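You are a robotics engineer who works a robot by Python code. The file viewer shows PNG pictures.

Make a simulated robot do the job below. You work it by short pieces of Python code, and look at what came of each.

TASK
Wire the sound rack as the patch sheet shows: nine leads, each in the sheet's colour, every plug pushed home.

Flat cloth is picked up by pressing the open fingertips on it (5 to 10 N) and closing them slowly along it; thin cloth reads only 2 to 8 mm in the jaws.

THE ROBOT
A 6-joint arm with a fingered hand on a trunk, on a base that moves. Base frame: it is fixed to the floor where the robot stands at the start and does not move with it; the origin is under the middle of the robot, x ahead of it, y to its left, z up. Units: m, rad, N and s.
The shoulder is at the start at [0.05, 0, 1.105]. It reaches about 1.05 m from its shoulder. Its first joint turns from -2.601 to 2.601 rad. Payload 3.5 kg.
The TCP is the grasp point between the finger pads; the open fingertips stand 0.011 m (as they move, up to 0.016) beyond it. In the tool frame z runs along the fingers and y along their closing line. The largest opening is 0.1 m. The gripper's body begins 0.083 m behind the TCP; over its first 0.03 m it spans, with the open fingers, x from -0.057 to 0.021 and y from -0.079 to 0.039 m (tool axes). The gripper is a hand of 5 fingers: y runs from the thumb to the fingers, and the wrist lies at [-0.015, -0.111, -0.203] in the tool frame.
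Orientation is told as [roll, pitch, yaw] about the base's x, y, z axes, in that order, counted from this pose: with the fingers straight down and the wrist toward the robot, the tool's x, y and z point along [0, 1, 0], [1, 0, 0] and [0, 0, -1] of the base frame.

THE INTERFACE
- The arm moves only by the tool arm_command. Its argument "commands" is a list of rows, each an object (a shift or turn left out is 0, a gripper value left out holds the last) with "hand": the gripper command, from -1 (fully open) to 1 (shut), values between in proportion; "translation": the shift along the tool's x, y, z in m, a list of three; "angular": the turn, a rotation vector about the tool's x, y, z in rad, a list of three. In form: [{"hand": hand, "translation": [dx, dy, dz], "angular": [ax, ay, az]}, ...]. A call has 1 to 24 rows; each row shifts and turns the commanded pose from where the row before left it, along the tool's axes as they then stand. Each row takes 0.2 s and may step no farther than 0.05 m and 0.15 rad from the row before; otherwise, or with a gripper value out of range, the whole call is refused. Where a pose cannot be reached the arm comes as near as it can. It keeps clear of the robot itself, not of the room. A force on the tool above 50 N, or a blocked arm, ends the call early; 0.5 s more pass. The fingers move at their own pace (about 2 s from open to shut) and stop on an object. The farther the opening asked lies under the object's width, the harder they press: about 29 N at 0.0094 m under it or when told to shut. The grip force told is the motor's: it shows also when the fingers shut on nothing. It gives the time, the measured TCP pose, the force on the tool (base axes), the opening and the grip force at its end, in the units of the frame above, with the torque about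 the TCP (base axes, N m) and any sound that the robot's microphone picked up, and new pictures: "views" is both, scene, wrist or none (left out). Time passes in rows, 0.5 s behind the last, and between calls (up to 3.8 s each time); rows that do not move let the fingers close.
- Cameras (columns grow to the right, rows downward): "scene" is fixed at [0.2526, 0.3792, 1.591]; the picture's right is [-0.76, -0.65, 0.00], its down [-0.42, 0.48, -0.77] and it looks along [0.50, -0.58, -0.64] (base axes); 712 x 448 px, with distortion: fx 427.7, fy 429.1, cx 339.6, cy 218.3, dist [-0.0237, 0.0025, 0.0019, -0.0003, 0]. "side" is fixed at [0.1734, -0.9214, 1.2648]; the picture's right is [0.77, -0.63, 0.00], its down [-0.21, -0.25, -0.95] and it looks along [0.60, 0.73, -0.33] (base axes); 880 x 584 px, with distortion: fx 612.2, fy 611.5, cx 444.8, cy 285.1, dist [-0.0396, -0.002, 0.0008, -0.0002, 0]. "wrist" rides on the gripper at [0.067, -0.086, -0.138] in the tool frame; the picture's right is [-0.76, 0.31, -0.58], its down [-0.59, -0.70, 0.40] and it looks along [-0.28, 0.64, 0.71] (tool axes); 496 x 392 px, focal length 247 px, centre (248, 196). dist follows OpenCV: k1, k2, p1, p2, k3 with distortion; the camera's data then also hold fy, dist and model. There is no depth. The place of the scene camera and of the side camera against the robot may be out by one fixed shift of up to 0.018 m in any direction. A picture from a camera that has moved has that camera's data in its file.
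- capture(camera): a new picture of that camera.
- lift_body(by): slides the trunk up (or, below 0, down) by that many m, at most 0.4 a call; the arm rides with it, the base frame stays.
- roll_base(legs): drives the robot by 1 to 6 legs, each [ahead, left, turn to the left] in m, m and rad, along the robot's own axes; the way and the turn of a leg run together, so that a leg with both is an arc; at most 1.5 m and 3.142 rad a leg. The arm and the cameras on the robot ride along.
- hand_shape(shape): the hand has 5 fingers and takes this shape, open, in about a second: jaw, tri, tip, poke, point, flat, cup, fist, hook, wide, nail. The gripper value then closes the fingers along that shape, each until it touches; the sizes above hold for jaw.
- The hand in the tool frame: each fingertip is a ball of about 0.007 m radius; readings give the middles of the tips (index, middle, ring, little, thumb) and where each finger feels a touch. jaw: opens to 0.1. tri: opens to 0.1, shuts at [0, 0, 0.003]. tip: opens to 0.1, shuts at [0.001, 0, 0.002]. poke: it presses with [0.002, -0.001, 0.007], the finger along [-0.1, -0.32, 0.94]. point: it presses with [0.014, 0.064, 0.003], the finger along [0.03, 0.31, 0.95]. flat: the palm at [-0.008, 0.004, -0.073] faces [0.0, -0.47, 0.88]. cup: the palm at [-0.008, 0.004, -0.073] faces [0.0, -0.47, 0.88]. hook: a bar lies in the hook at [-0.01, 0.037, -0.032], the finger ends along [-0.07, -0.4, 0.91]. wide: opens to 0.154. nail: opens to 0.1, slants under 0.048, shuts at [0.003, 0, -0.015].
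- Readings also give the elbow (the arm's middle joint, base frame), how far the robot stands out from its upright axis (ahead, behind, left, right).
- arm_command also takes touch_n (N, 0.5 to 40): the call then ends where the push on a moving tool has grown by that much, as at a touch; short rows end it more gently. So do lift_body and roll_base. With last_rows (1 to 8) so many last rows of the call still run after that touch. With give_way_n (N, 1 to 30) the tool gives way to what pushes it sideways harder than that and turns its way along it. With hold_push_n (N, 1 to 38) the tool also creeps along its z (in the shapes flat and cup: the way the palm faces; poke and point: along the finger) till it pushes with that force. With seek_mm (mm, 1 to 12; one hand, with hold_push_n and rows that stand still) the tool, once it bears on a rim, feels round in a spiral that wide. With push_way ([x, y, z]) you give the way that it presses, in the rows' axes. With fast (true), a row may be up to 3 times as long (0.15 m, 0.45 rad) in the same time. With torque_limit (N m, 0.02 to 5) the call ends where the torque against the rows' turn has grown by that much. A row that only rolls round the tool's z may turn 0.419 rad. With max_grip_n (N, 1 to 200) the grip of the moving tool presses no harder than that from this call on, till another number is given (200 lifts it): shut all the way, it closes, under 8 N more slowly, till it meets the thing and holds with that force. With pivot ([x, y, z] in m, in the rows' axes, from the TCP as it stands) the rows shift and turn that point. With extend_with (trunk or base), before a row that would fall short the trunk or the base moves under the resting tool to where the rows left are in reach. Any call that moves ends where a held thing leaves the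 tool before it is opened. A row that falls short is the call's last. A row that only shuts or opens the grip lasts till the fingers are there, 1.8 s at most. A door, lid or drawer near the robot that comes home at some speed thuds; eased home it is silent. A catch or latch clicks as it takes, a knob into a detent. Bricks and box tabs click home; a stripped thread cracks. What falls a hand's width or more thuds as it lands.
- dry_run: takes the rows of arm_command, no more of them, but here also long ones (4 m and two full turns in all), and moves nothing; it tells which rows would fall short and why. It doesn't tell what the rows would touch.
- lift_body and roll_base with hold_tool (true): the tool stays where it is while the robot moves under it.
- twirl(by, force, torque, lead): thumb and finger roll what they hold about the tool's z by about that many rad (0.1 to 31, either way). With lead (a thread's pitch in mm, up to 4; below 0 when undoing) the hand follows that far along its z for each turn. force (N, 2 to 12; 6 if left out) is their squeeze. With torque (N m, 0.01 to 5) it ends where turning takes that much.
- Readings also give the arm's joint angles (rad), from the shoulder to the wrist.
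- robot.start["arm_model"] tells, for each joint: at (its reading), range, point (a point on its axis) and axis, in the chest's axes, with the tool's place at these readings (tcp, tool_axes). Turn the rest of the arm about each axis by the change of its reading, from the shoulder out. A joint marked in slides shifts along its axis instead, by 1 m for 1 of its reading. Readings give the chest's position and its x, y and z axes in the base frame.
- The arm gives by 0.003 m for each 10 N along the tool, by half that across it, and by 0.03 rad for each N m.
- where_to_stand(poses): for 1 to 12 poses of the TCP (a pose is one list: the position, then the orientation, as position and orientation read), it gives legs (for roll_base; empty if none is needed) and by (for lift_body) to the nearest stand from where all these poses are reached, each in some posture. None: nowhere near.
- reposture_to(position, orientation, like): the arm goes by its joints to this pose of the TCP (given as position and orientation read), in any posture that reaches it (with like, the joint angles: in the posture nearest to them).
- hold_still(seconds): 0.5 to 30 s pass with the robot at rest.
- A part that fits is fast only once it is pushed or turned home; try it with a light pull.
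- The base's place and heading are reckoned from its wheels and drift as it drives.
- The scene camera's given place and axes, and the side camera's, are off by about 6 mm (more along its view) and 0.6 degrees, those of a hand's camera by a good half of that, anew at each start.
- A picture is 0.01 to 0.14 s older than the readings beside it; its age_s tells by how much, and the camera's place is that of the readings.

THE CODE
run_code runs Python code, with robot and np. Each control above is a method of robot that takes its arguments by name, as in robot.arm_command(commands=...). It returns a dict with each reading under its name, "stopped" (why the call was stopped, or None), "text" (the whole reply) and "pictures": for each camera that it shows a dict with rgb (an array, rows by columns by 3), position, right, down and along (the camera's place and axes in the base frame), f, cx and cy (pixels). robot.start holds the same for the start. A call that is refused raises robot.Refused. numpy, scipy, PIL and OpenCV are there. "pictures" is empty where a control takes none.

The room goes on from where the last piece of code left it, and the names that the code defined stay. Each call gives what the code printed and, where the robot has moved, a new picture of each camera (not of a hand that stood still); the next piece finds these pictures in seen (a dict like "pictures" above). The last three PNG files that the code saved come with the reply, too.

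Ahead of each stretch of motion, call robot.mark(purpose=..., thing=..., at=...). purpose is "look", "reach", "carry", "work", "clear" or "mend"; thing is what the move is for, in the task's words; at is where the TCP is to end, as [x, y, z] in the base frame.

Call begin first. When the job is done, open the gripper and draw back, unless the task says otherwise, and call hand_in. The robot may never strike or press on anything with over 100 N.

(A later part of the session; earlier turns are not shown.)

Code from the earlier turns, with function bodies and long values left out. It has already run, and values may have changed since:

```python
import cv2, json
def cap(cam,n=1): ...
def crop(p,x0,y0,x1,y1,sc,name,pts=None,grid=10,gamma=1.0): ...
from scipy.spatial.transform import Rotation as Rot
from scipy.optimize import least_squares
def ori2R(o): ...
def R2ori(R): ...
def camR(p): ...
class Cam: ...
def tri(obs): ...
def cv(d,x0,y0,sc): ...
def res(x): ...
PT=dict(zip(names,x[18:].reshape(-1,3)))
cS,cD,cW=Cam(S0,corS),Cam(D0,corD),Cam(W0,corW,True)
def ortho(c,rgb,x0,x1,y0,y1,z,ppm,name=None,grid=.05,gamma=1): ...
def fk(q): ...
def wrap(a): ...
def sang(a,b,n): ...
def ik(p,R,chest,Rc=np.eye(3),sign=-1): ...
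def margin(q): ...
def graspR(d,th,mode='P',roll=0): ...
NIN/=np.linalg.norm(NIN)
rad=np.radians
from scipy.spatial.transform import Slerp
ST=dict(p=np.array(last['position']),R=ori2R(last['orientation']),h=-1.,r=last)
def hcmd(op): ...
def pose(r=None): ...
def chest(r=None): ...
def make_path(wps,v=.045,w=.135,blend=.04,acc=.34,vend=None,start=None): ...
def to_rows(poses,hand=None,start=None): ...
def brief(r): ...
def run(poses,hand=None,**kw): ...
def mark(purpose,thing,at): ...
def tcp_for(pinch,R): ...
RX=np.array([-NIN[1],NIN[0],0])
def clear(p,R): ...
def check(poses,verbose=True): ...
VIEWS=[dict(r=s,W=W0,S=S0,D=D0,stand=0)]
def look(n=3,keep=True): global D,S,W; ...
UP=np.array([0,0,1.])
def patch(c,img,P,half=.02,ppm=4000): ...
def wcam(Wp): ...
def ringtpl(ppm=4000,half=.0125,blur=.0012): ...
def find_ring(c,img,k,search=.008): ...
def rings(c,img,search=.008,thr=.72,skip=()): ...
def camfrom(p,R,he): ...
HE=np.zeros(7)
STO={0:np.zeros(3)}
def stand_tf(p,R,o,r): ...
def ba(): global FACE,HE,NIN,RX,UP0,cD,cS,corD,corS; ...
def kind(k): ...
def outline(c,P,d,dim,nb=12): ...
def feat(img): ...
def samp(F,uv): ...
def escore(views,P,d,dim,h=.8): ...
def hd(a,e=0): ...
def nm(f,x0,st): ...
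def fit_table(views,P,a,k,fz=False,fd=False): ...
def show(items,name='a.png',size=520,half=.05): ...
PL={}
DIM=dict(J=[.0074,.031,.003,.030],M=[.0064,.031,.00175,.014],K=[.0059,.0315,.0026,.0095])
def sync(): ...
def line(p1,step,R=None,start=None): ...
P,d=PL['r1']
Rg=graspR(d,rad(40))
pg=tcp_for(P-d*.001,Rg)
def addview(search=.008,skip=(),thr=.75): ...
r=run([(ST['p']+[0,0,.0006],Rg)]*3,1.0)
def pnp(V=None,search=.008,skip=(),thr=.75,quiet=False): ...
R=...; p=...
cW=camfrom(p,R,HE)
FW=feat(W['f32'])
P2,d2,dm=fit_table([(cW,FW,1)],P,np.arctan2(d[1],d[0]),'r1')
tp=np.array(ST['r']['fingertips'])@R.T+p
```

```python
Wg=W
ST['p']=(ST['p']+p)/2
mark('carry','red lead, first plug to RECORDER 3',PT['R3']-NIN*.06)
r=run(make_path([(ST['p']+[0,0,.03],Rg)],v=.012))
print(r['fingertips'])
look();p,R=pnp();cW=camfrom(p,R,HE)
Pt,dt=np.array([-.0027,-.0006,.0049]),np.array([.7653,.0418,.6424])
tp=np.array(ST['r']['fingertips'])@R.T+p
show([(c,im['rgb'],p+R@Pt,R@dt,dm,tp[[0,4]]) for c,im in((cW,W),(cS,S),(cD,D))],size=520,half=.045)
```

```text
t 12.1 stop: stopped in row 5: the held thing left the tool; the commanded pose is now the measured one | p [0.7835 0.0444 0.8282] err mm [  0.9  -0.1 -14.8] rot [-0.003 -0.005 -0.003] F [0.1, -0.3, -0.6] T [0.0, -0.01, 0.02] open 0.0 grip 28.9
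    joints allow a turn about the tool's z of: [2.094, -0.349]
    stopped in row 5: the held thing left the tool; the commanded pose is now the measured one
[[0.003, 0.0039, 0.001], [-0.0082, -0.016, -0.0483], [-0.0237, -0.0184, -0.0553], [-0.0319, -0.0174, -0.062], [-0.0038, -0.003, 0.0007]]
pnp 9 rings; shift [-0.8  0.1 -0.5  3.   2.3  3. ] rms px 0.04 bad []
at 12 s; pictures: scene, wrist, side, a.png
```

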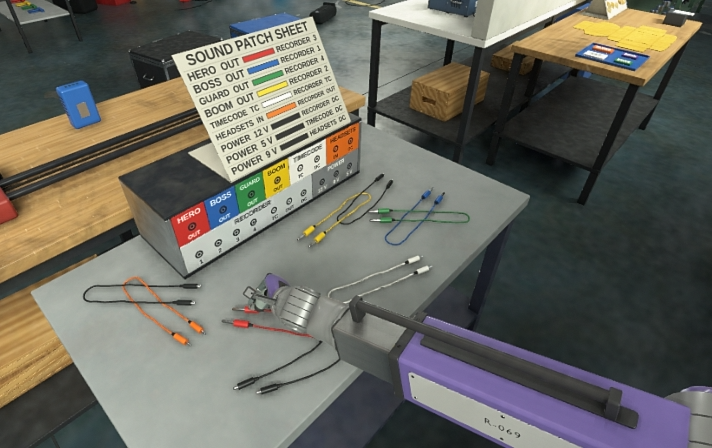

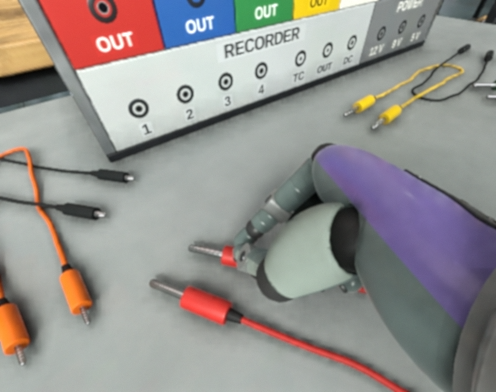

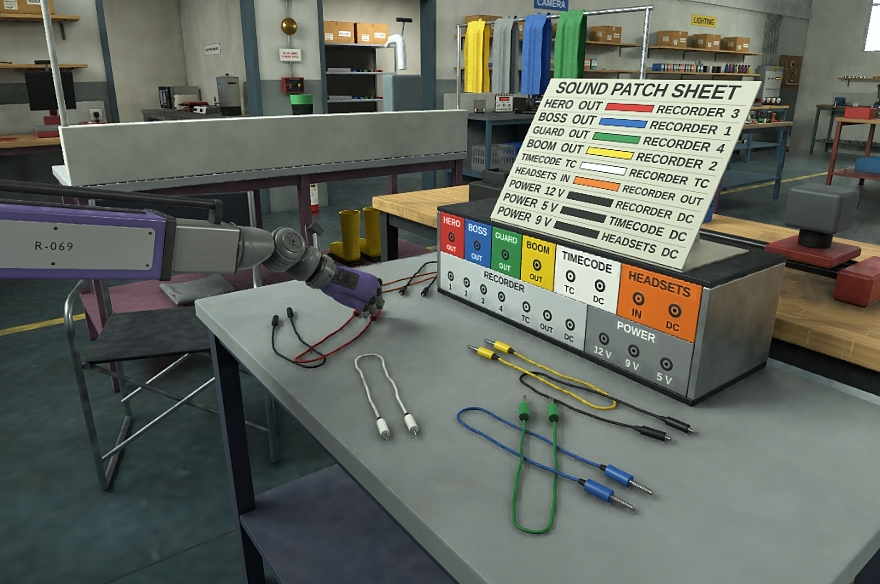

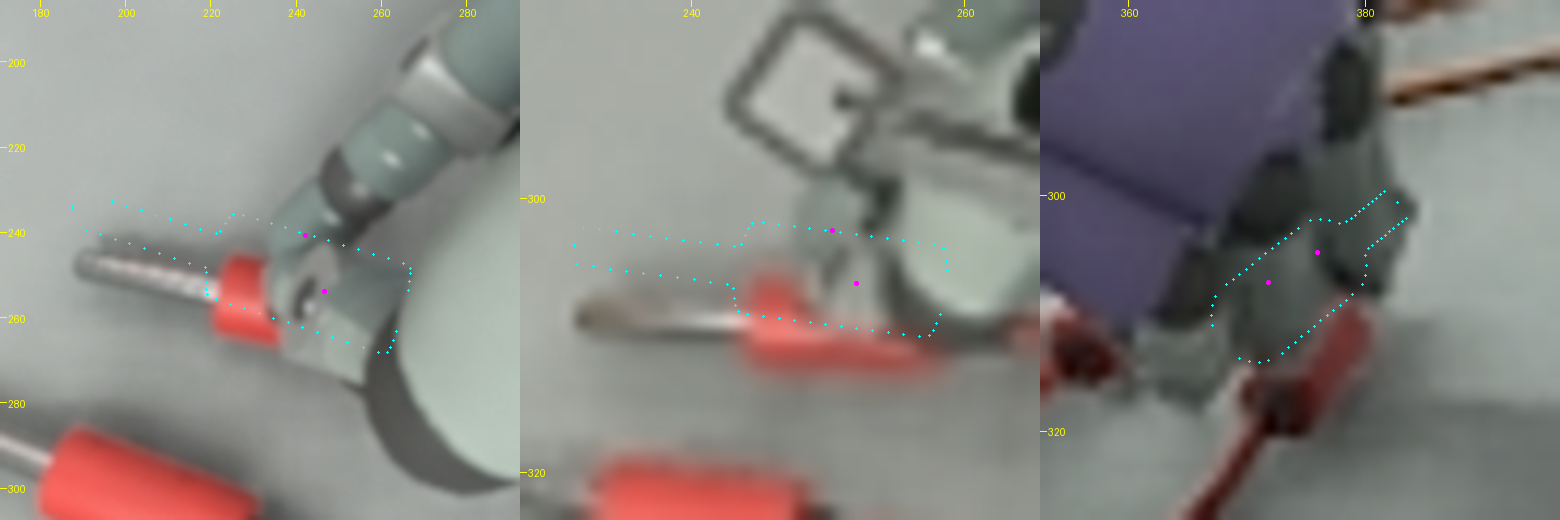

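```python
P,d,dm=fit_table([(cW,feat(W['f32']),1),(cS,feat(S['f32']),1)],PL['r1'][0],np.arctan2(PL['r1'][1][1],PL['r1'][1][0]),'r1');print(P,d)
P=(P+PL['r1'][0])/2; d=PL['r1'][1]
ST['p']=(p+pose()[0])/2; ST['R']=R
Rg=graspR(d,rad(40));pg=tcp_for(P,Rg);print(pg)
mark('mend','red lead, first plug',pg)
p0=ST['p'].copy()
r=run([(p0,Rg)]*3+line(np.r_[pg[:2],.8145],.005,Rg),hcmd(.026))
r=run(line(np.r_[pg[:2],.807],.001),touch_n=4)
print(r['fingertips'])
look();p,R=pnp();cW=camfrom(p,R,HE);tp=np.array(ST['r']['fingertips'])@R.T+p;print(p,tp[[0,4]])
show([(c,im['rgb'],P,d,dm,tp[[0,4]]) for c,im in((cW,W),(cS,S),(cD,D))],size=520,half=.045)
```

```text
[0.7844 0.0459 0.8084] [0.7993 0.6009 0.    ]
[0.7823 0.0443 0.8116]
t 13.7 stop: None | p [0.7812 0.0436 0.8153] err mm [-1.1 -0.7  0.8] rot [-0.001 -0.002 -0.001] F [-0.1, 0.3, -0.3] T [-0.01, -0.05, 0.0] open 0.0235 grip 0.1
    joints allow a turn about the tool's z of: [2.269, -0.349]
t 15.7 stop: stopped in row 8: the force on the tool changed by as much as was asked; the commanded pose now lies on the row's line, as far along as the tool got | p [0.7813 0.0447 0.8116] err mm [-1.   0.4  4.6] rot [ 0.    -0.004 -0.002] F [-0.6, -0.7, 1.0] T [0.04, 0.03, 0.02] open 0.0261 grip 0.1
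    touch: [-, -, -, -, [-0.0051, -0.0211, 0.0108]]
    joints allow a turn about the tool's z of: [2.269, -0.349]
    stopped in row 8: the force on the tool changed by as much as was asked; the commanded pose now lies on the row's line, as far along as the tool got
[[-0.0006, 0.0201, 0.0034], [-0.0093, -0.0107, -0.0336], [-0.0227, -0.016, -0.0409], [-0.0335, -0.0163, -0.0487], [0.0008, -0.0211, 0.0022]]
pnp 8 rings; shift [-0.2 -0.2  0.4  1.1  2.2  1.6] rms px 0.04 bad []
[0.7811 0.0445 0.812 ] [[0.7939 0.029  0.809 ]
 [0.7707 0.063  0.8108]]
at 16 s; pictures: scene, wrist, side, a.png
```

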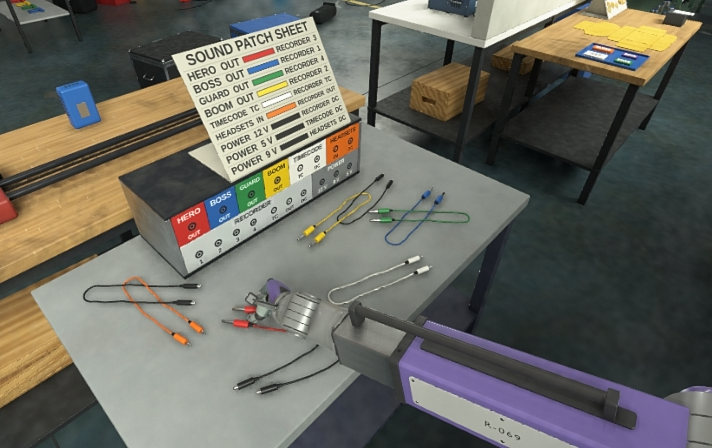

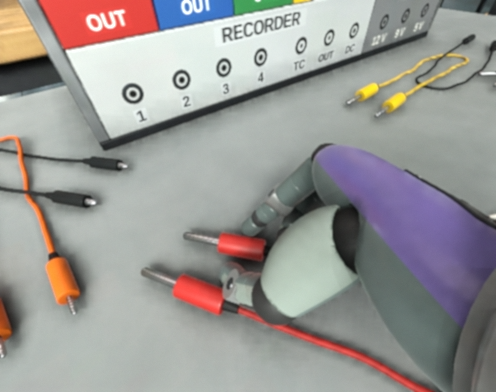

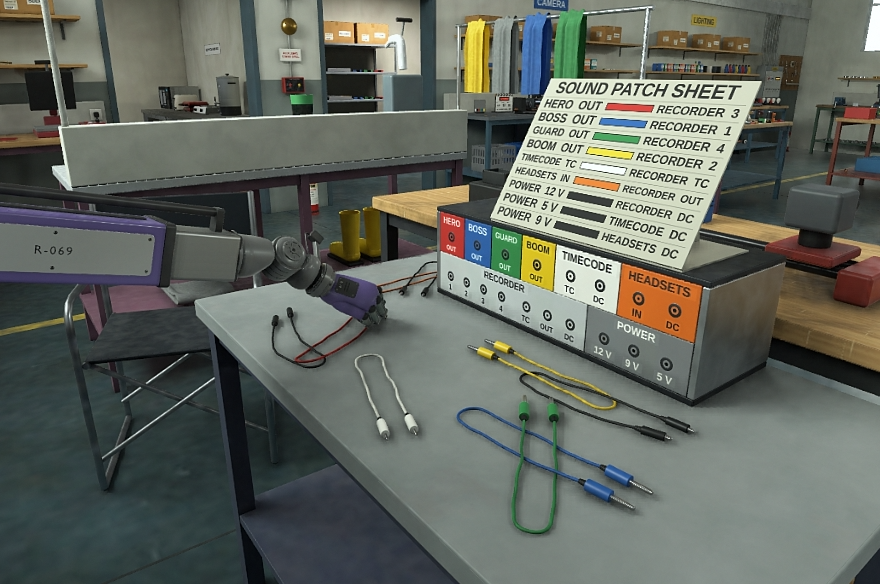

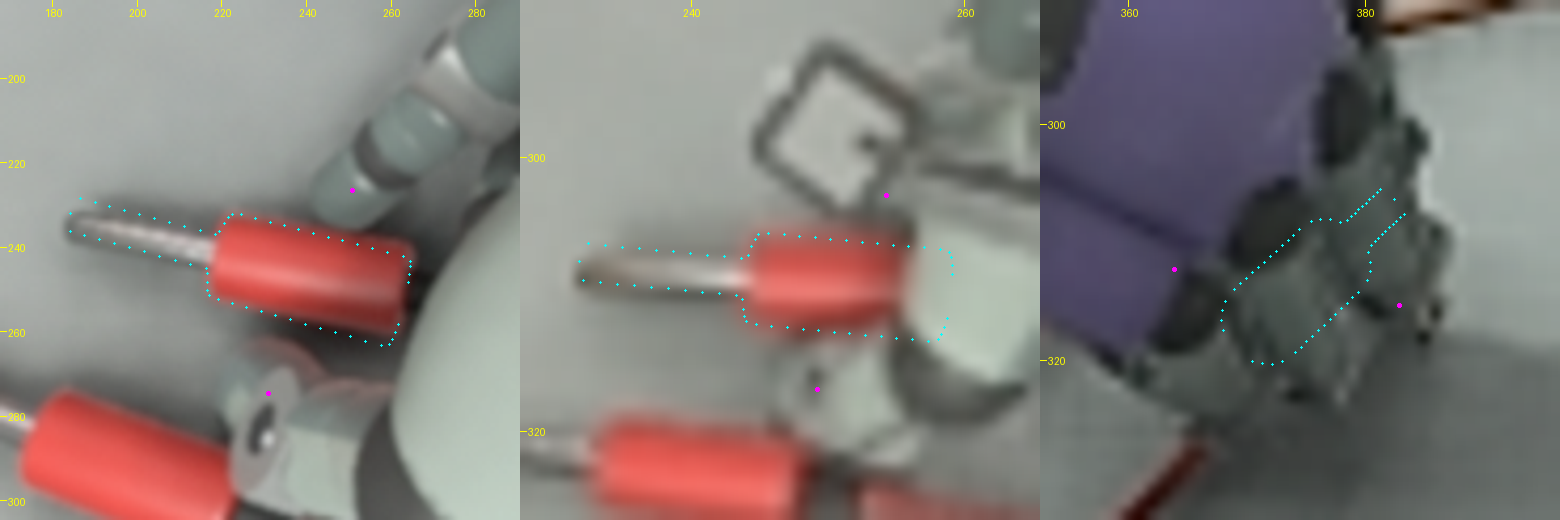

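```python
ST['p']=np.r_[pg[:2]-.0005,.8118];ST['R']=Rg
Rg2=graspR(d,rad(40),roll=.04)
down=[float(v) for v in Rg2.T@[0,0,-1.]]
r=run([(ST['p'],Rg2)]*4,[hcmd(.026),1,1,1],hold_push_n=4,push_way=down,max_grip_n=6)
print(r['fingertips'])
look();p,R=pnp();cW=camfrom(p,R,HE);tp=np.array(ST['r']['fingertips'])@R.T+p;print(p,tp[[0,4]])
show([(c,im['rgb'],P,d,dm,tp[[0,4]]) for c,im in((cW,W),(cS,S),(cD,D))],size=520,half=.045)
```

```text
t 18.6 stop: None | p [0.7807 0.0436 0.8094] err mm [-1.1 -0.2 -2.4] rot [-0.003  0.002 -0.004] F [1.2, 0.8, 2.5] T [0.0, -0.03, -0.02] open 0.0199 grip 5.4
    mean force: [0.78, 0.51, 3.34]
    touch: [[-0.0006, 0.0096, 0.0043], -, -, -, [-0.0002, -0.0075, 0.0045]]
    joints allow a turn about the tool's z of: [2.269, -0.349]
[[0.001, 0.0132, 0.0023], [-0.0077, -0.0163, -0.0485], [-0.0232, -0.0188, -0.0548], [-0.0322, -0.017, -0.0626], [0.0019, -0.0121, 0.0022]]
pnp 6 rings; shift [0.8 0.6 1.4 0.6 1.3 0.4] rms px 0.02 bad []
[0.7815 0.0442 0.8108] [[0.7909 0.0346 0.8092]
 [0.777  0.0557 0.8107]]
at 19 s; pictures: scene, wrist, side, a.png
```

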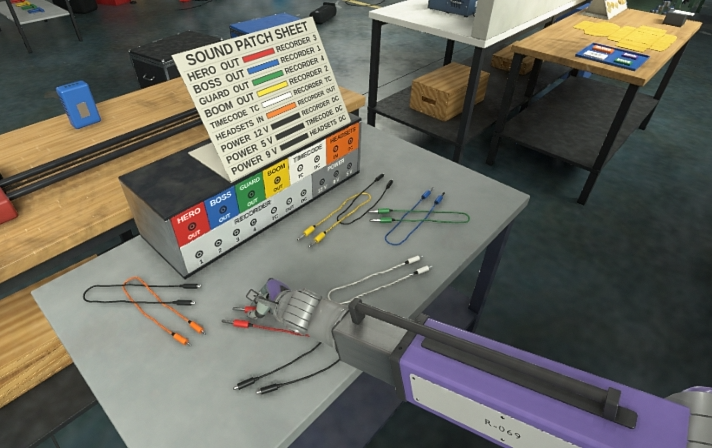

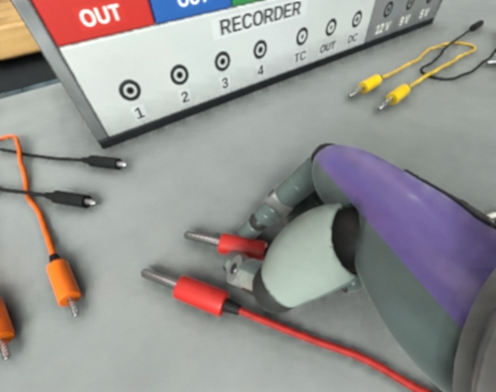

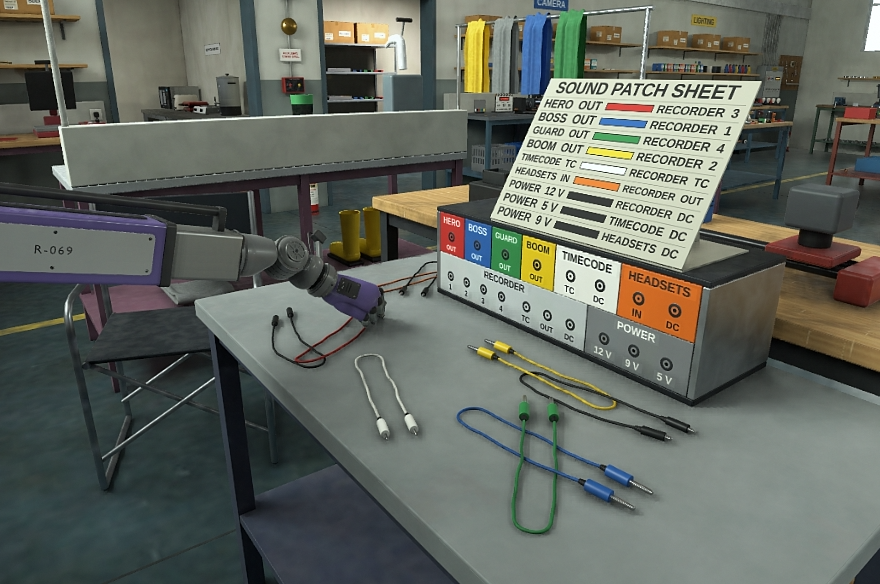

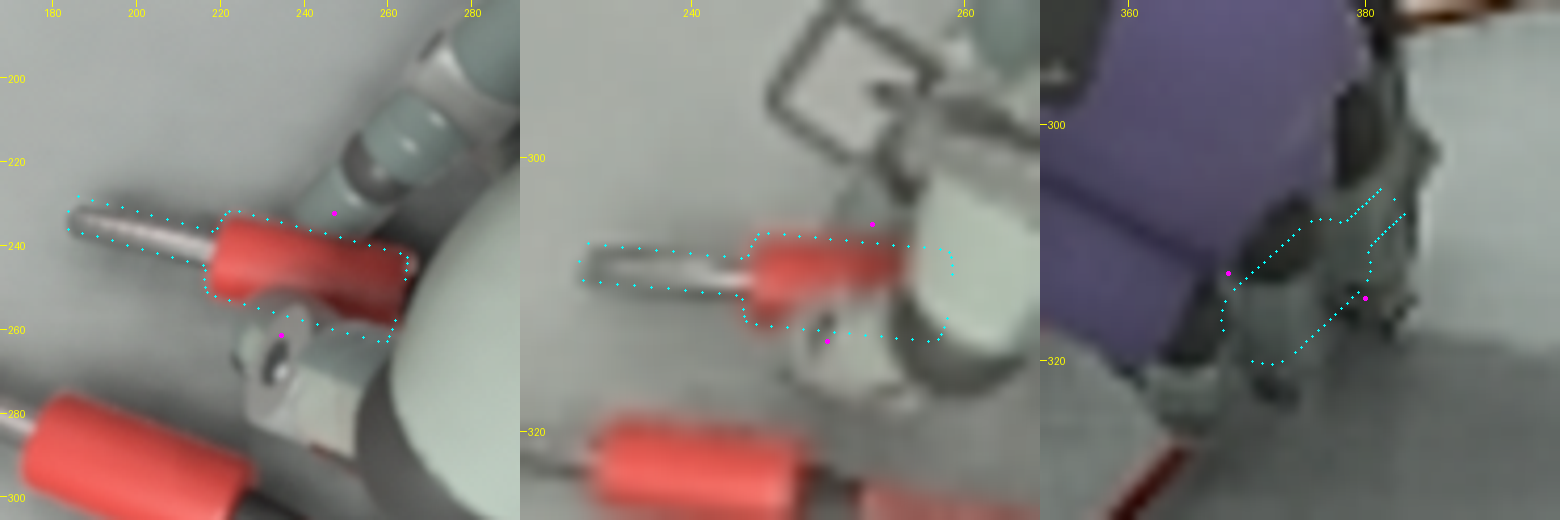

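```python
Wg=W;Pt,dt=R.T@(P-p),R.T@d;print(Pt,dt)
ST['p']=p-[0,0,.001];ST['R']=Rg2
mark('carry','red lead, first plug to RECORDER 3',PT['R3']-NIN*.06)
r=run(make_path([(ST['p']+[0,0,.03],Rg2)],v=.01))
print(r['fingertips'])
look();p,R=pnp();cW=camfrom(p,R,HE)
tp=np.array(ST['r']['fingertips'])@R.T+p
show([(c,im['rgb'],p+R@Pt,R@dt,dm,tp[[0,4]]) for c,im in((cW,W),(cS,S),(cD,D))],size=520,half=.045)
```

```text
[0.001  0.0004 0.0033] [0.764  0.0014 0.6452]
t 20.0 stop: None | p [0.7832 0.0442 0.8389] err mm [ 1.7  0.  -0.9] rot [-0.003  0.002 -0.004] F [-0.2, -0.7, 0.3] T [-0.02, -0.03, 0.01] open 0.0115 grip 2.3
    touch: [[-0.0007, 0.0084, 0.0031], -, -, -, [0.0004, -0.0056, 0.0041]]
    joints allow a turn about the tool's z of: [2.094, -0.349]
[[0.001, 0.0132, 0.0023], [-0.0082, -0.0146, -0.0425], [-0.0229, -0.0198, -0.0497], [-0.0313, -0.0173, -0.057], [0.0001, -0.012, 0.0033]]
pnp 9 rings; shift [-0.8  0.8  0.2  0.1  0.9  1.2] rms px 0.03 bad []
at 20 s; pictures: scene, wrist, side, a.png
```

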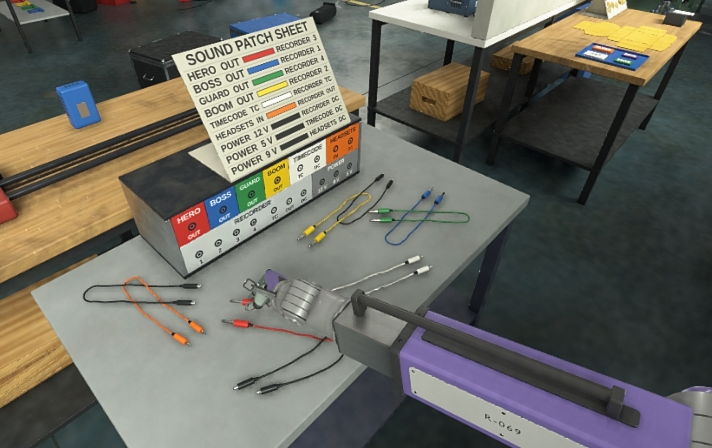

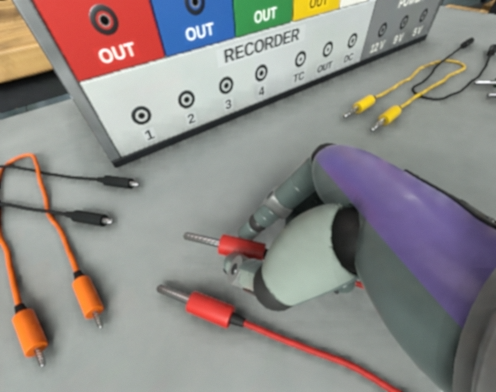

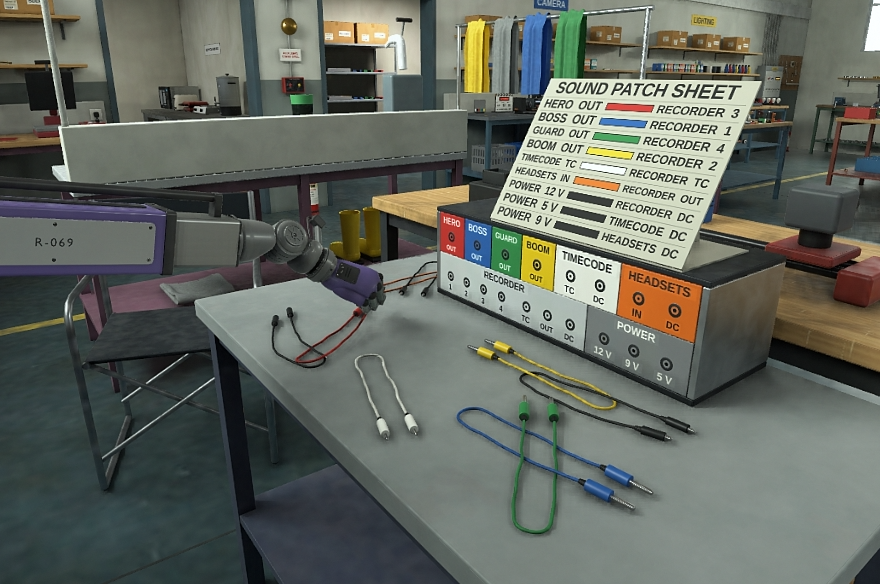

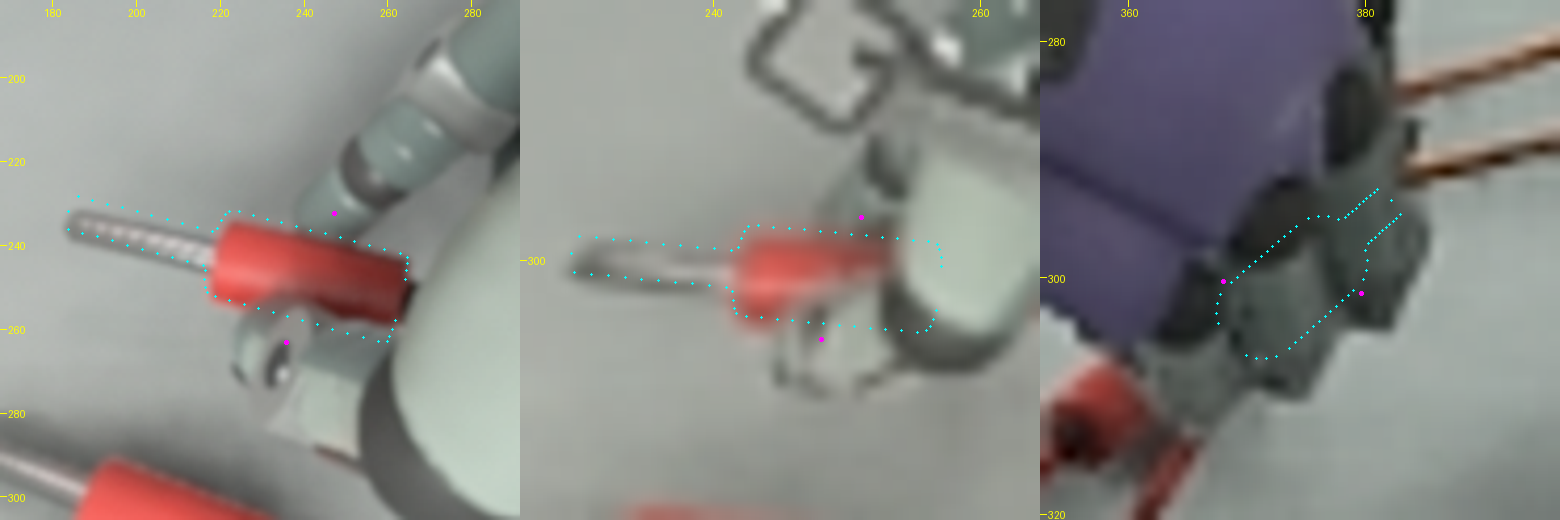

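```python
def ins_pose(k,sock,Pt,dt,gap,R):
    """hand pose that puts the pin's tip `gap` before the socket, plug along the socket's axis; R is turned as little as needed"""
    dm=DIM[kind(k)]; a=R@dt; ax=np.cross(a,NIN); R=Rot.from_rotvec(ax/max(np.linalg.norm(ax),1e-9)*np.arccos(np.clip(a@NIN,-1,1))).as_matrix()@R
    return PT[sock]-NIN*gap-R@(Pt+dt*(dm[1]/2+dm[3])),R
W_l=W
pi_,Ri=ins_pose('r','R3',Pt,dt,.012,graspR(NIN,rad(40),roll=.04))
path=make_path([(pi_-NIN*.03,Ri),(pi_,Ri)],v=.03,w=.1);check(path)
mark('carry','red lead, first plug to RECORDER 3',pi_)
r=run(path);print(r['fingertips'])
look();p,R=pnp();cW=camfrom(p,R,HE);print((p-ST['p'])*1e3)
tp=np.array(ST['r']['fingertips'])@R.T+p
show([(c,im['rgb'],p+R@Pt,R@dt,dm,[*tp[[0,4]],PT['R3']]) for c,im in((cW,W),(cS,S),(cD,D))],size=520,half=.06)
```

```text
10 rows; margin 0.386 (joint 3, row 9) max step [0.01 0.01 0.   0.02 0.07 0.07 0.11] end [-0.06  1.43  0.    0.25 -0.84 -1.01  2.24] | table 0.040 (0, 10) rack 0.051 (9, 1)
t 22.4 stop: None | p [ 0.9153 -0.0668  0.8551] err mm [1.3 0.1 0.7] rot [-0.006 -0.    -0.   ] F [0.0, -0.8, -0.3] T [0.02, 0.0, 0.04] open 0.0172 grip 3.7
    touch: [[-0.0002, 0.0088, 0.0031], -, -, -, [-0.0002, -0.0057, 0.0043]]
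    joints allow a turn about the tool's z of: [1.396, -1.396]
[[0.0015, 0.0133, 0.0031], [-0.0081, -0.0131, -0.042], [-0.0233, -0.0175, -0.0496], [-0.0318, -0.017, -0.0563], [0.0001, -0.012, 0.0033]]
pnp 8 rings; shift [ 0.1 -0.3 -0.8  1.   0.1  1.1] rms px 0.06 bad []
[ 1.4214 -0.1283 -0.0188]
at 22 s; pictures: scene, wrist, side, a.png
```

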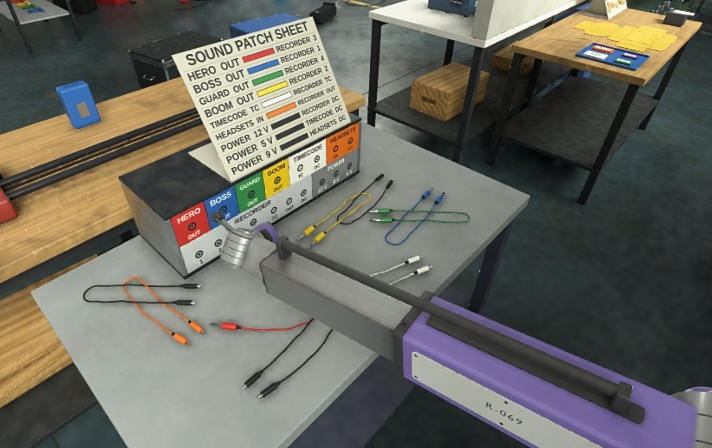

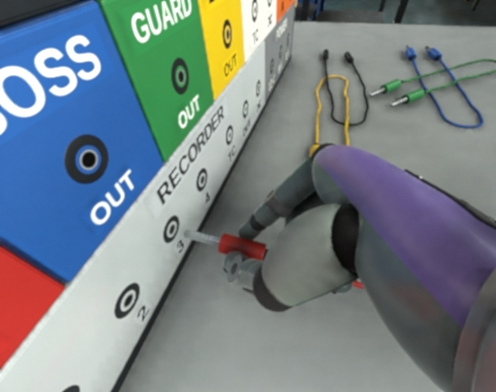

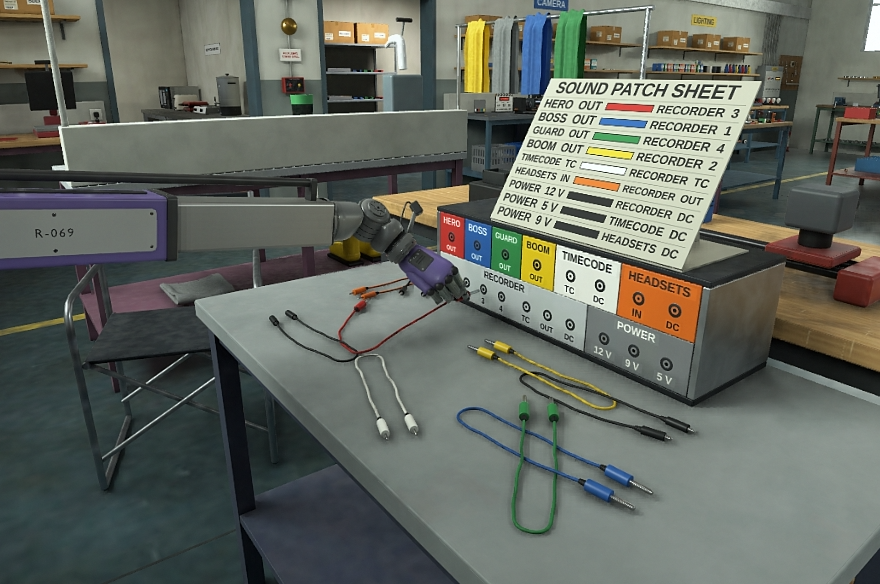

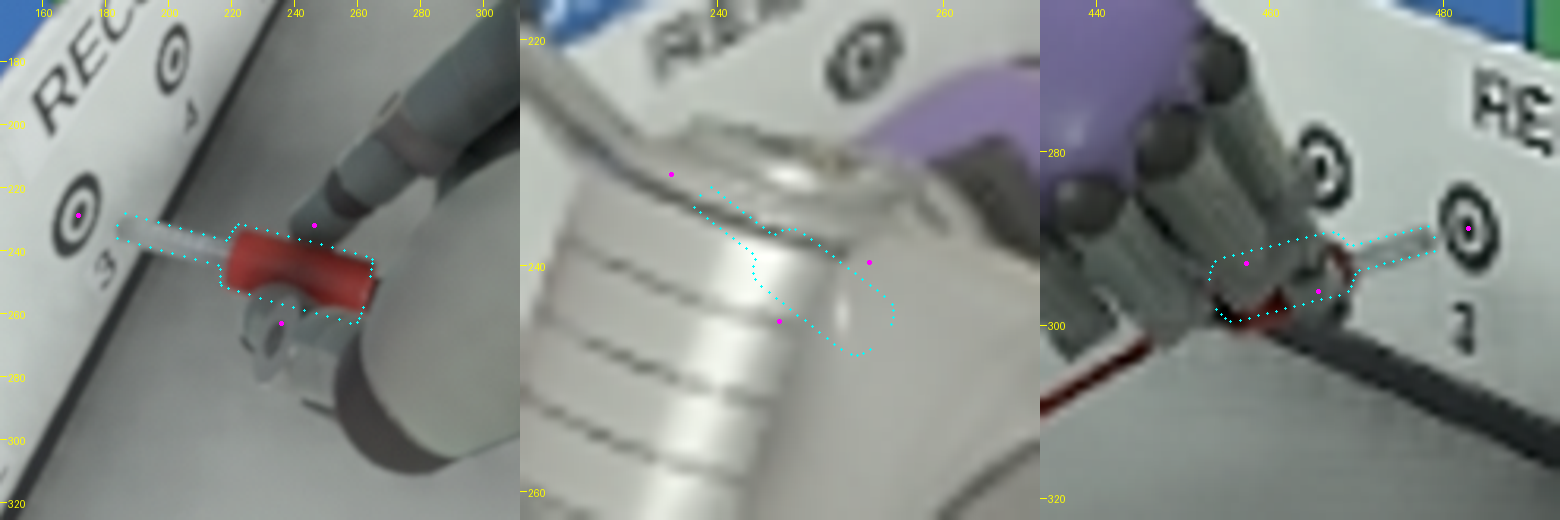

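```python
def handmask(c,p,R,shape):
    """1 where the plug is not behind the fingers, for the hand camera"""
    m=np.ones(shape[:2],np.float32)
    t=np.array(ST['r']['fingertips'])[4]
    for q,r_ in(((t[0],t[1],t[2]),.009),((t[0],t[1]-.008,t[2]-.02),.011),((.004,-.035,-.04),.011),((.004,-.04,-.06),.015),((.004,-.04,-.085),.02)):
        Q=p+R@np.array(q);u=c.proj(Q);cv2.circle(m,(int(round(u[0])),int(round(u[1]))),int(r_*c.fx/np.linalg.norm(Q-c.t)),0,-1)
    return m
def fit_held(k,p,R,Pt,dt,views,sig=(.003,.0008,.0015,.03,.08),lam=.012):
    dm=DIM[kind(k)]; ey=np.array([0,1.,0]); eu=np.cross(dt,ey);eu/=np.linalg.norm(eu)
    if (R@eu)[2]<0: eu=-eu
    def un(x):
        dd=dt+x[3]*ey+x[4]*eu; return Pt+x[0]*dt+x[1]*ey+x[2]*eu,dd/np.linalg.norm(dd)
    def f(x,h):
        a,b=un(x); return -escore(views,p+R@a,R@b,dm,h)+lam*np.sum((x/np.array(sig))**2)
    x=np.zeros(5)
    for h in(1.4,.8,.8): x=nm(lambda x:f(x,h),x,[.001,.0006,.001,.02,.03]).x
    print('held: along/side/up mm',(x[:3]*1e3).round(1),'yaw/pitch',x[3:].round(3)); return un(x)
def aim(k,sock,p,R,Pt,dt):
    dm=DIM[kind(k)];T=p+R@(Pt+dt*(dm[1]/2+dm[3]));e=T-PT[sock];a=R@dt
    print('tip: gap %.1f left %.1f up %.1f mm; axis left %.3f up %.3f'%(-e@NIN*1e3,e@RX*1e3,e[2]*1e3,a@RX,a[2]))
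ba();p,R=pnp();cW=camfrom(p,R,HE)
mD=np.zeros(D['rgb'].shape[:2],np.float32);mD[:,470:]=1;mD[299:,455:]=1
vs=[(cW,feat(W['f32']),1,handmask(cW,p,R,W['rgb'].shape)),(cD,feat(D['f32']),1,mD)]
Pt2,dt2=fit_held('r',p,R,Pt,dt,vs);aim('r','R3',p,R,Pt2,dt2)
show([(c,im['rgb'],p+R@Pt2,R@dt2,dm,[PT['R3']]) for c,im in((cW,W),(cD,D))],size=750,half=.05)
```

```text
rms 0.38 S [-0.0117 -0.0038 -0.0046 -0.0066 -0.     -0.0061] D [-0.0107 -0.0105 -0.0003  0.003   0.0017 -0.0018] 
HE [ 0.0024  0.0021 -0.0003 -0.0011  0.001  -0.0044 -0.0002] NIN [ 0.999  -0.0443  0.    ] R3 [ 0.9746 -0.0702  0.8522] HDC [ 0.9555 -0.5018  0.9403] {0: array([0., 0., 0.])}
view errors mm/mrad
 [[-0.2 -0.1 -0.3  1.1 -0.6 -1.8]
 [ 1.   1.  -0.4  0.3 -2.   0.2]
 [ 0.3 -0.   0.6 -1.7 -0.7 -1.6]
 [-0.6 -1.3  0.1 -1.3 -0.6 -0.3]
 [-0.5 -0.  -0.5  2.1  1.2  2.4]
 [-0.1 -0.3  0.3  0.4  1.3  0.9]
 [ 0.9  0.4  1.3  0.2  0.7 -0.6]
 [-0.6  0.6  0.1 -0.8  0.1  0.5]
 [ 0.2 -0.3 -0.8  0.2 -0.4  0.2]]
pnp 8 rings; shift [ 0.2 -0.3 -0.8  0.2 -0.3  0.2] rms px 0.03 bad []
held: along/side/up mm [ 0.2  1.2 -3.1] yaw/pitch [-0.026  0.055]
tip: gap 10.7 left 0.0 up -0.5 mm; axis left 0.020 up 0.055
at 22 s; pictures: a.png
```

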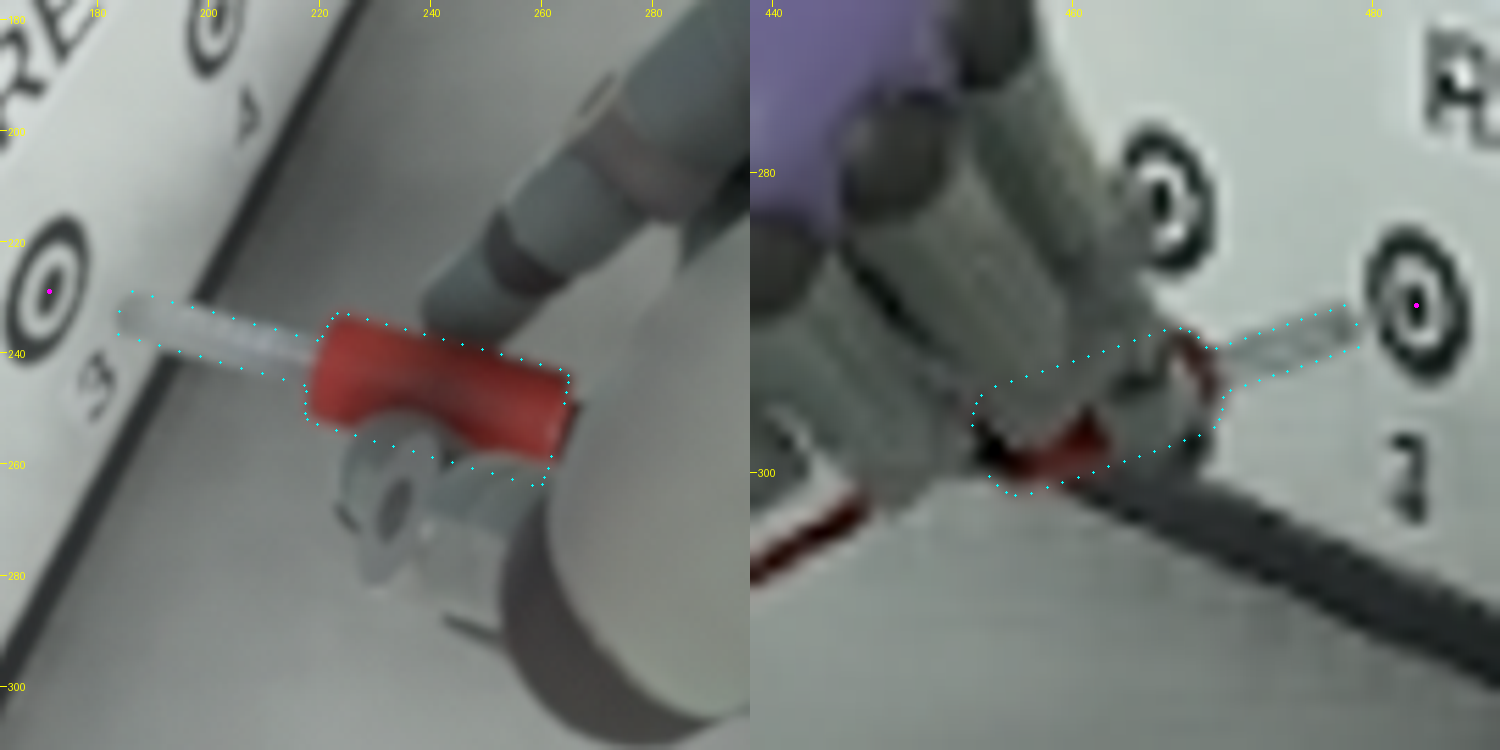

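```python
def retarget(p,R,pt,Rt):
    """commanded pose that brings the true pose (p,R) to (pt,Rt)"""
    return ST['p']+(pt-p), Rt@R.T@ST['R']
Pt,dt=Pt2,dt2
p1,R1=retarget(p,R,*ins_pose('r','R3',Pt,dt,.006,R))
path=[((ST['p']+p1)/2,Slerp([0,1],Rot.from_matrix([ST['R'],R1]))(.5).as_matrix()),(p1,R1)]+line(p1+NIN*.038,.003,start=(p1,R1))
mark('work','red lead, first plug into RECORDER 3',path[-1][0])
r=run(path,touch_n=4);print(r['fingertips'])
look();p,R=pnp(skip=['R3']);cW=camfrom(p,R,HE);aim('r','R3',p,R,Pt,dt)
show([(c,im['rgb'],p+R@Pt,R@dt,dm,[PT['R3']]) for c,im in((cW,W),(cD,D))],size=750,half=.05)
```

```text
t 25.5 stop: stopped in row 13: the force on the tool changed by as much as was asked; the commanded pose now lies on the row's line, as far along as the tool got | p [ 0.9441 -0.0665  0.8576] err mm [-12.8   1.3   0.1] rot [ 0.    -0.    -0.008] F [-1.1, -1.0, 1.7] T [-0.02, -0.02, -0.01] open 0.0077 grip 5.3
    touch: [[0.0002, 0.008, 0.0046], -, -, -, [0.0, -0.0062, 0.0054]]
    joints allow a turn about the tool's z of: [0.524, -1.222]
    stopped in row 13: the force on the tool changed by as much as was asked; the commanded pose now lies on the row's line, as far along as the tool got
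[[0.0012, 0.0123, 0.0037], [-0.0082, -0.0152, -0.0475], [-0.0225, -0.0187, -0.0539], [-0.0325, -0.0169, -0.0616], [0.0029, -0.0117, 0.0029]]
pnp 4 rings; shift [-0.1 -0.4  0.8 -0.2  0.5  1. ] rms px 0.03 bad []
tip: gap -17.5 left 1.0 up 1.1 mm; axis left 0.010 up 0.001
at 26 s; pictures: scene, wrist, side, a.png
```

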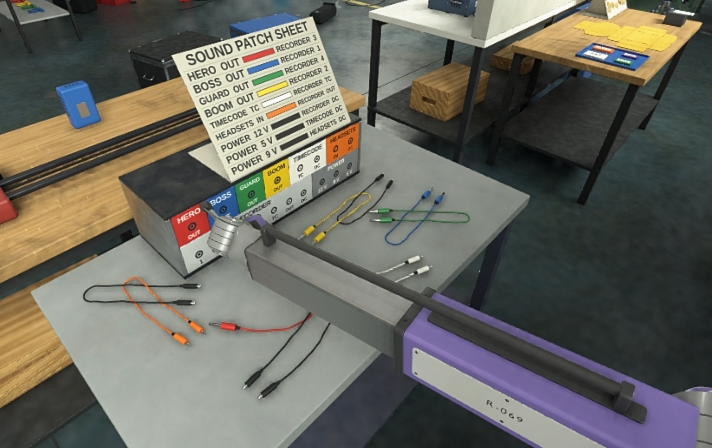

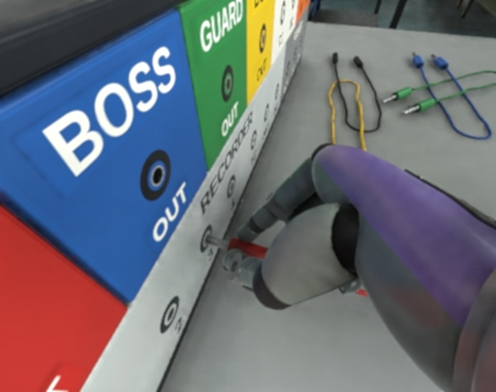

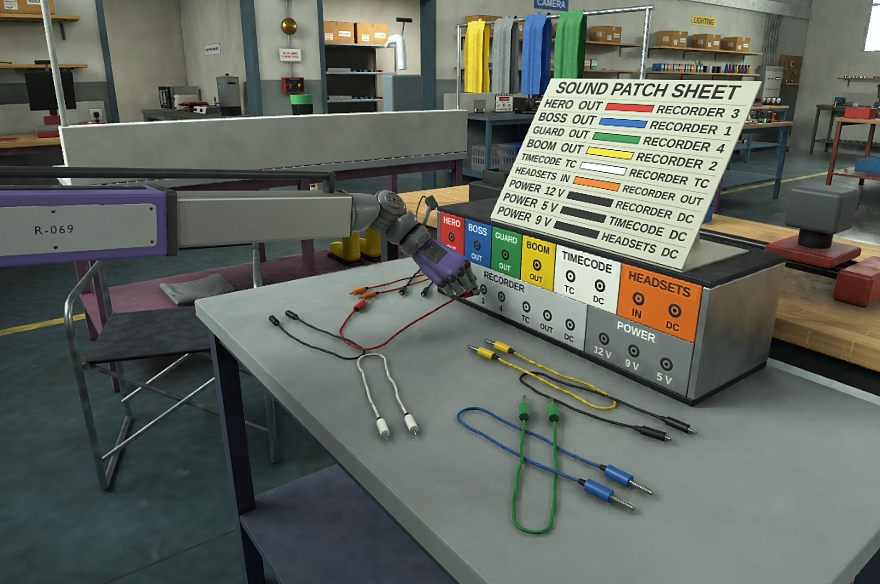

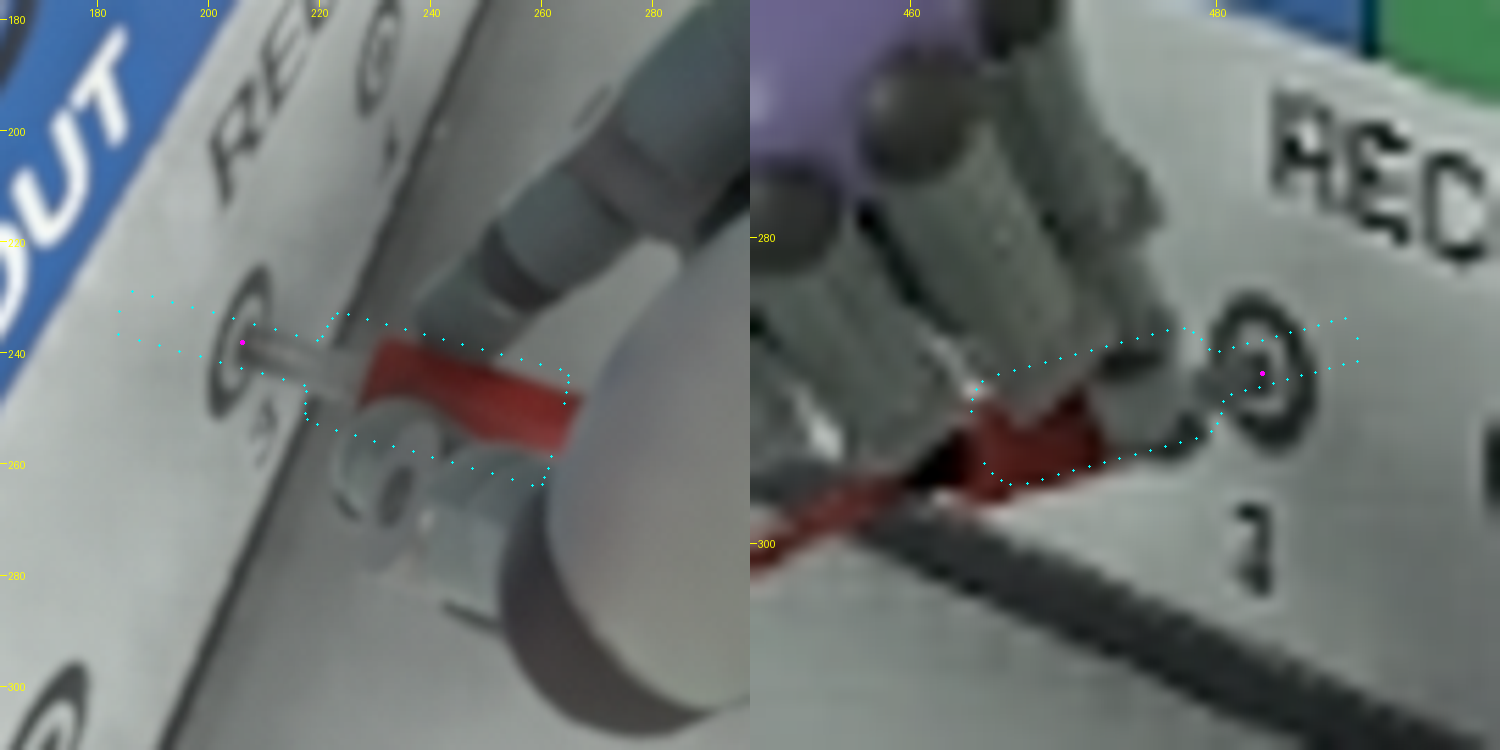

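```python
def fit_socket(k,sock,views,depth,tilt=(0,0)):
    dm=np.array(DIM[kind(k)])
    def un(x):
        a=NIN+x[1]*RX+x[2]*UP;a/=np.linalg.norm(a); dd=dm.copy();dd[3]=max(dm[3]-x[0],.0005)
        return PT[sock]-a*(dm[3]-x[0]+dm[1]/2),a,dd
    x=np.r_[depth,tilt]
    for h in(1.4,.8): x=nm(lambda x:-escore(views,*un(x),h),x,[.002,.03,.03]).x
    print('depth %.1f of %.1f mm, axis left %.3f up %.3f'%(x[0]*1e3,dm[3]*1e3,x[1],x[2])); return un(x)
mD=np.zeros(D['rgb'].shape[:2],np.float32);mD[294:,455:473]=1;mD[290:,460:466]=1
vs=[(cW,feat(W['f32']),1,handmask(cW,p,R,W['rgb'].shape)),(cD,feat(D['f32']),1,mD)]
Pq,dq,dmq=fit_socket('r','R3',vs,.011,(0,.05))
tp=np.array(ST['r']['fingertips'])@R.T+p
for t in tp[[0,4]]: e=t-Pq;print('tip along/left/up',np.array([e@dq,e@RX,e@np.cross(dq,RX)])*1e3)
show([(c,im['rgb'],Pq,dq,dmq,[PT['R3'],*tp[[0,4]]]) for c,im in((cW,W),(cD,D))],size=750,half=.04)
```

```text
depth 11.7 of 30.0 mm, axis left -0.043 up 0.036
tip along/left/up [  6.626  -11.7542   4.5033]
tip along/left/up [ 6.9144 12.1563  6.9659]
at 26 s; pictures: a.png
```

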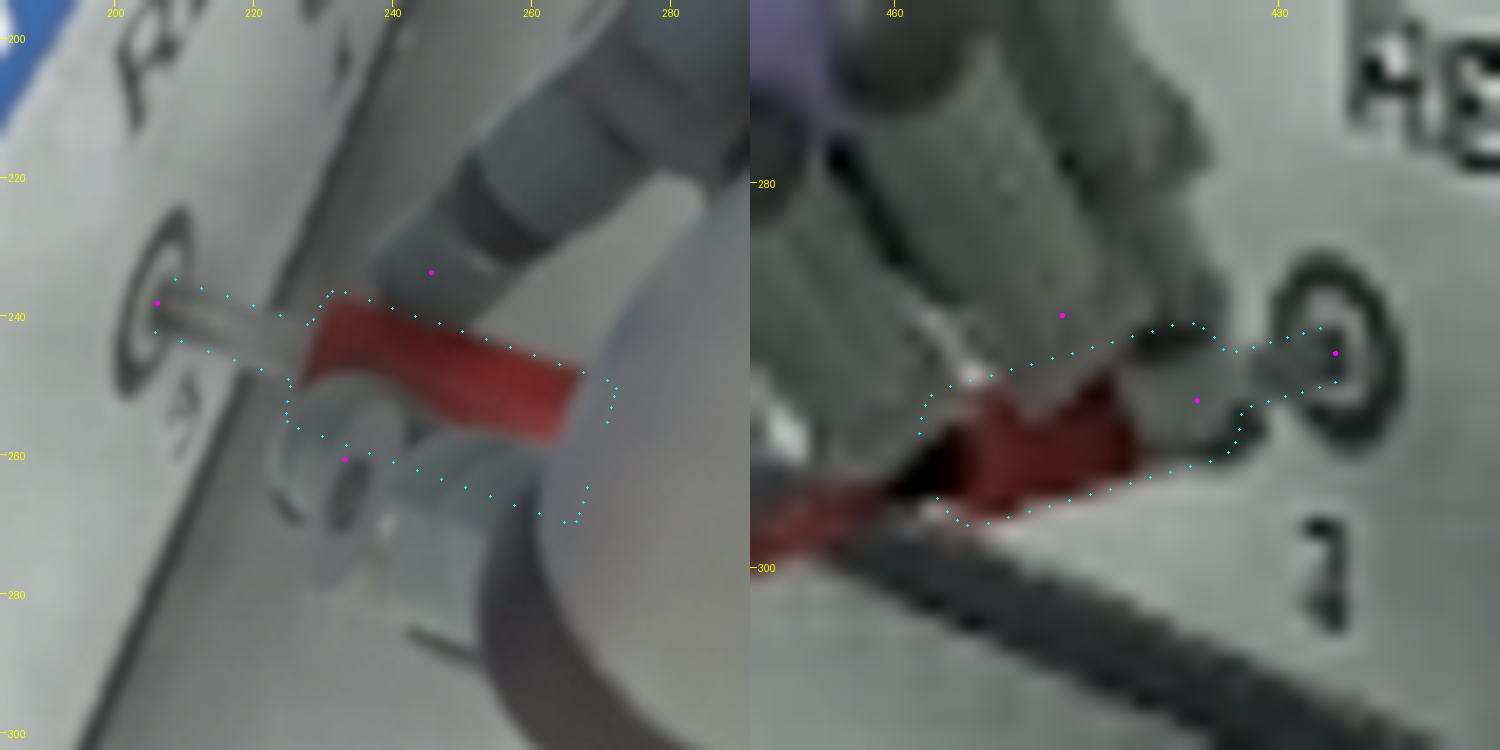

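```python
PG=np.array([.001,.001,.003])
Rn=graspR(NIN,rad(40))
ST['p']=p.copy();ST['R']=R.copy()
pn=PT['R3']-NIN*.037-Rn@PG-[0,0,.0003]
mark('mend','red lead, first plug in RECORDER 3',pn)
path=[(ST['p'],R)]*2+line(pn,.005,Rn)+[(pn,Rn)]
r=run(path+[(pn,Rn)]*2,[hcmd(.022)]*len(path)+[1,1],max_grip_n=18);print(r['fingertips'])
look();p,R=pnp(skip=['R3']);cW=camfrom(p,R,HE);print((p-ST['p'])*1e3)
mD=np.zeros(D['rgb'].shape[:2],np.float32);mD[:,474:]=1
vs=[(cW,feat(W['f32']),1,handmask(cW,p,R,W['rgb'].shape)),(cD,feat(D['f32']),1,mD)]
Pq,dq,dmq=fit_socket('r','R3',vs,.0117,(0,.0))
tp=np.array(ST['r']['fingertips'])@R.T+p
for t in tp[[0,4]]: e=t-Pq;print('tip along/left/up',np.array([e@dq,e@RX,e@np.cross(dq,RX)])*1e3)
show([(c,im['rgb'],Pq,dq,dmq,[PT['R3'],*tp[[0,4]]]) for c,im in((cW,W),(cD,D))],size=750,half=.04)
```

```text
t 29.4 stop: None | p [ 0.9352 -0.067   0.8518] err mm [ 0.2  0.4 -1.8] rot [0.001 0.001 0.008] F [-2.2, 0.3, -0.1] T [0.0, -0.02, -0.1] open 0.0158 grip 18.3
    mean force: [-0.34, 0.03, 0.02]
    touch: [[0.0046, 0.0109, 0.0033], -, -, -, [0.0004, -0.0033, 0.001]]
    joints allow a turn about the tool's z of: [0.873, -1.396]
[[0.004, 0.015, 0.0029], [-0.008, -0.0147, -0.0413], [-0.0229, -0.019, -0.0499], [-0.0319, -0.0185, -0.06], [-0.0005, -0.0077, 0.0019]]
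pnp 6 rings; shift [ 0.   1.2  0.7  0.7  1.4 -0.2] rms px 0.05 bad []
[ 0.2275  1.6754 -1.1006]
depth 9.8 of 30.0 mm, axis left 0.037 up -0.005
tip along/left/up [  0.5283 -11.0403   0.3469]
tip along/left/up [-2.5931 11.6942 -1.6613]
at 29 s; pictures: scene, wrist, side, a.png
```

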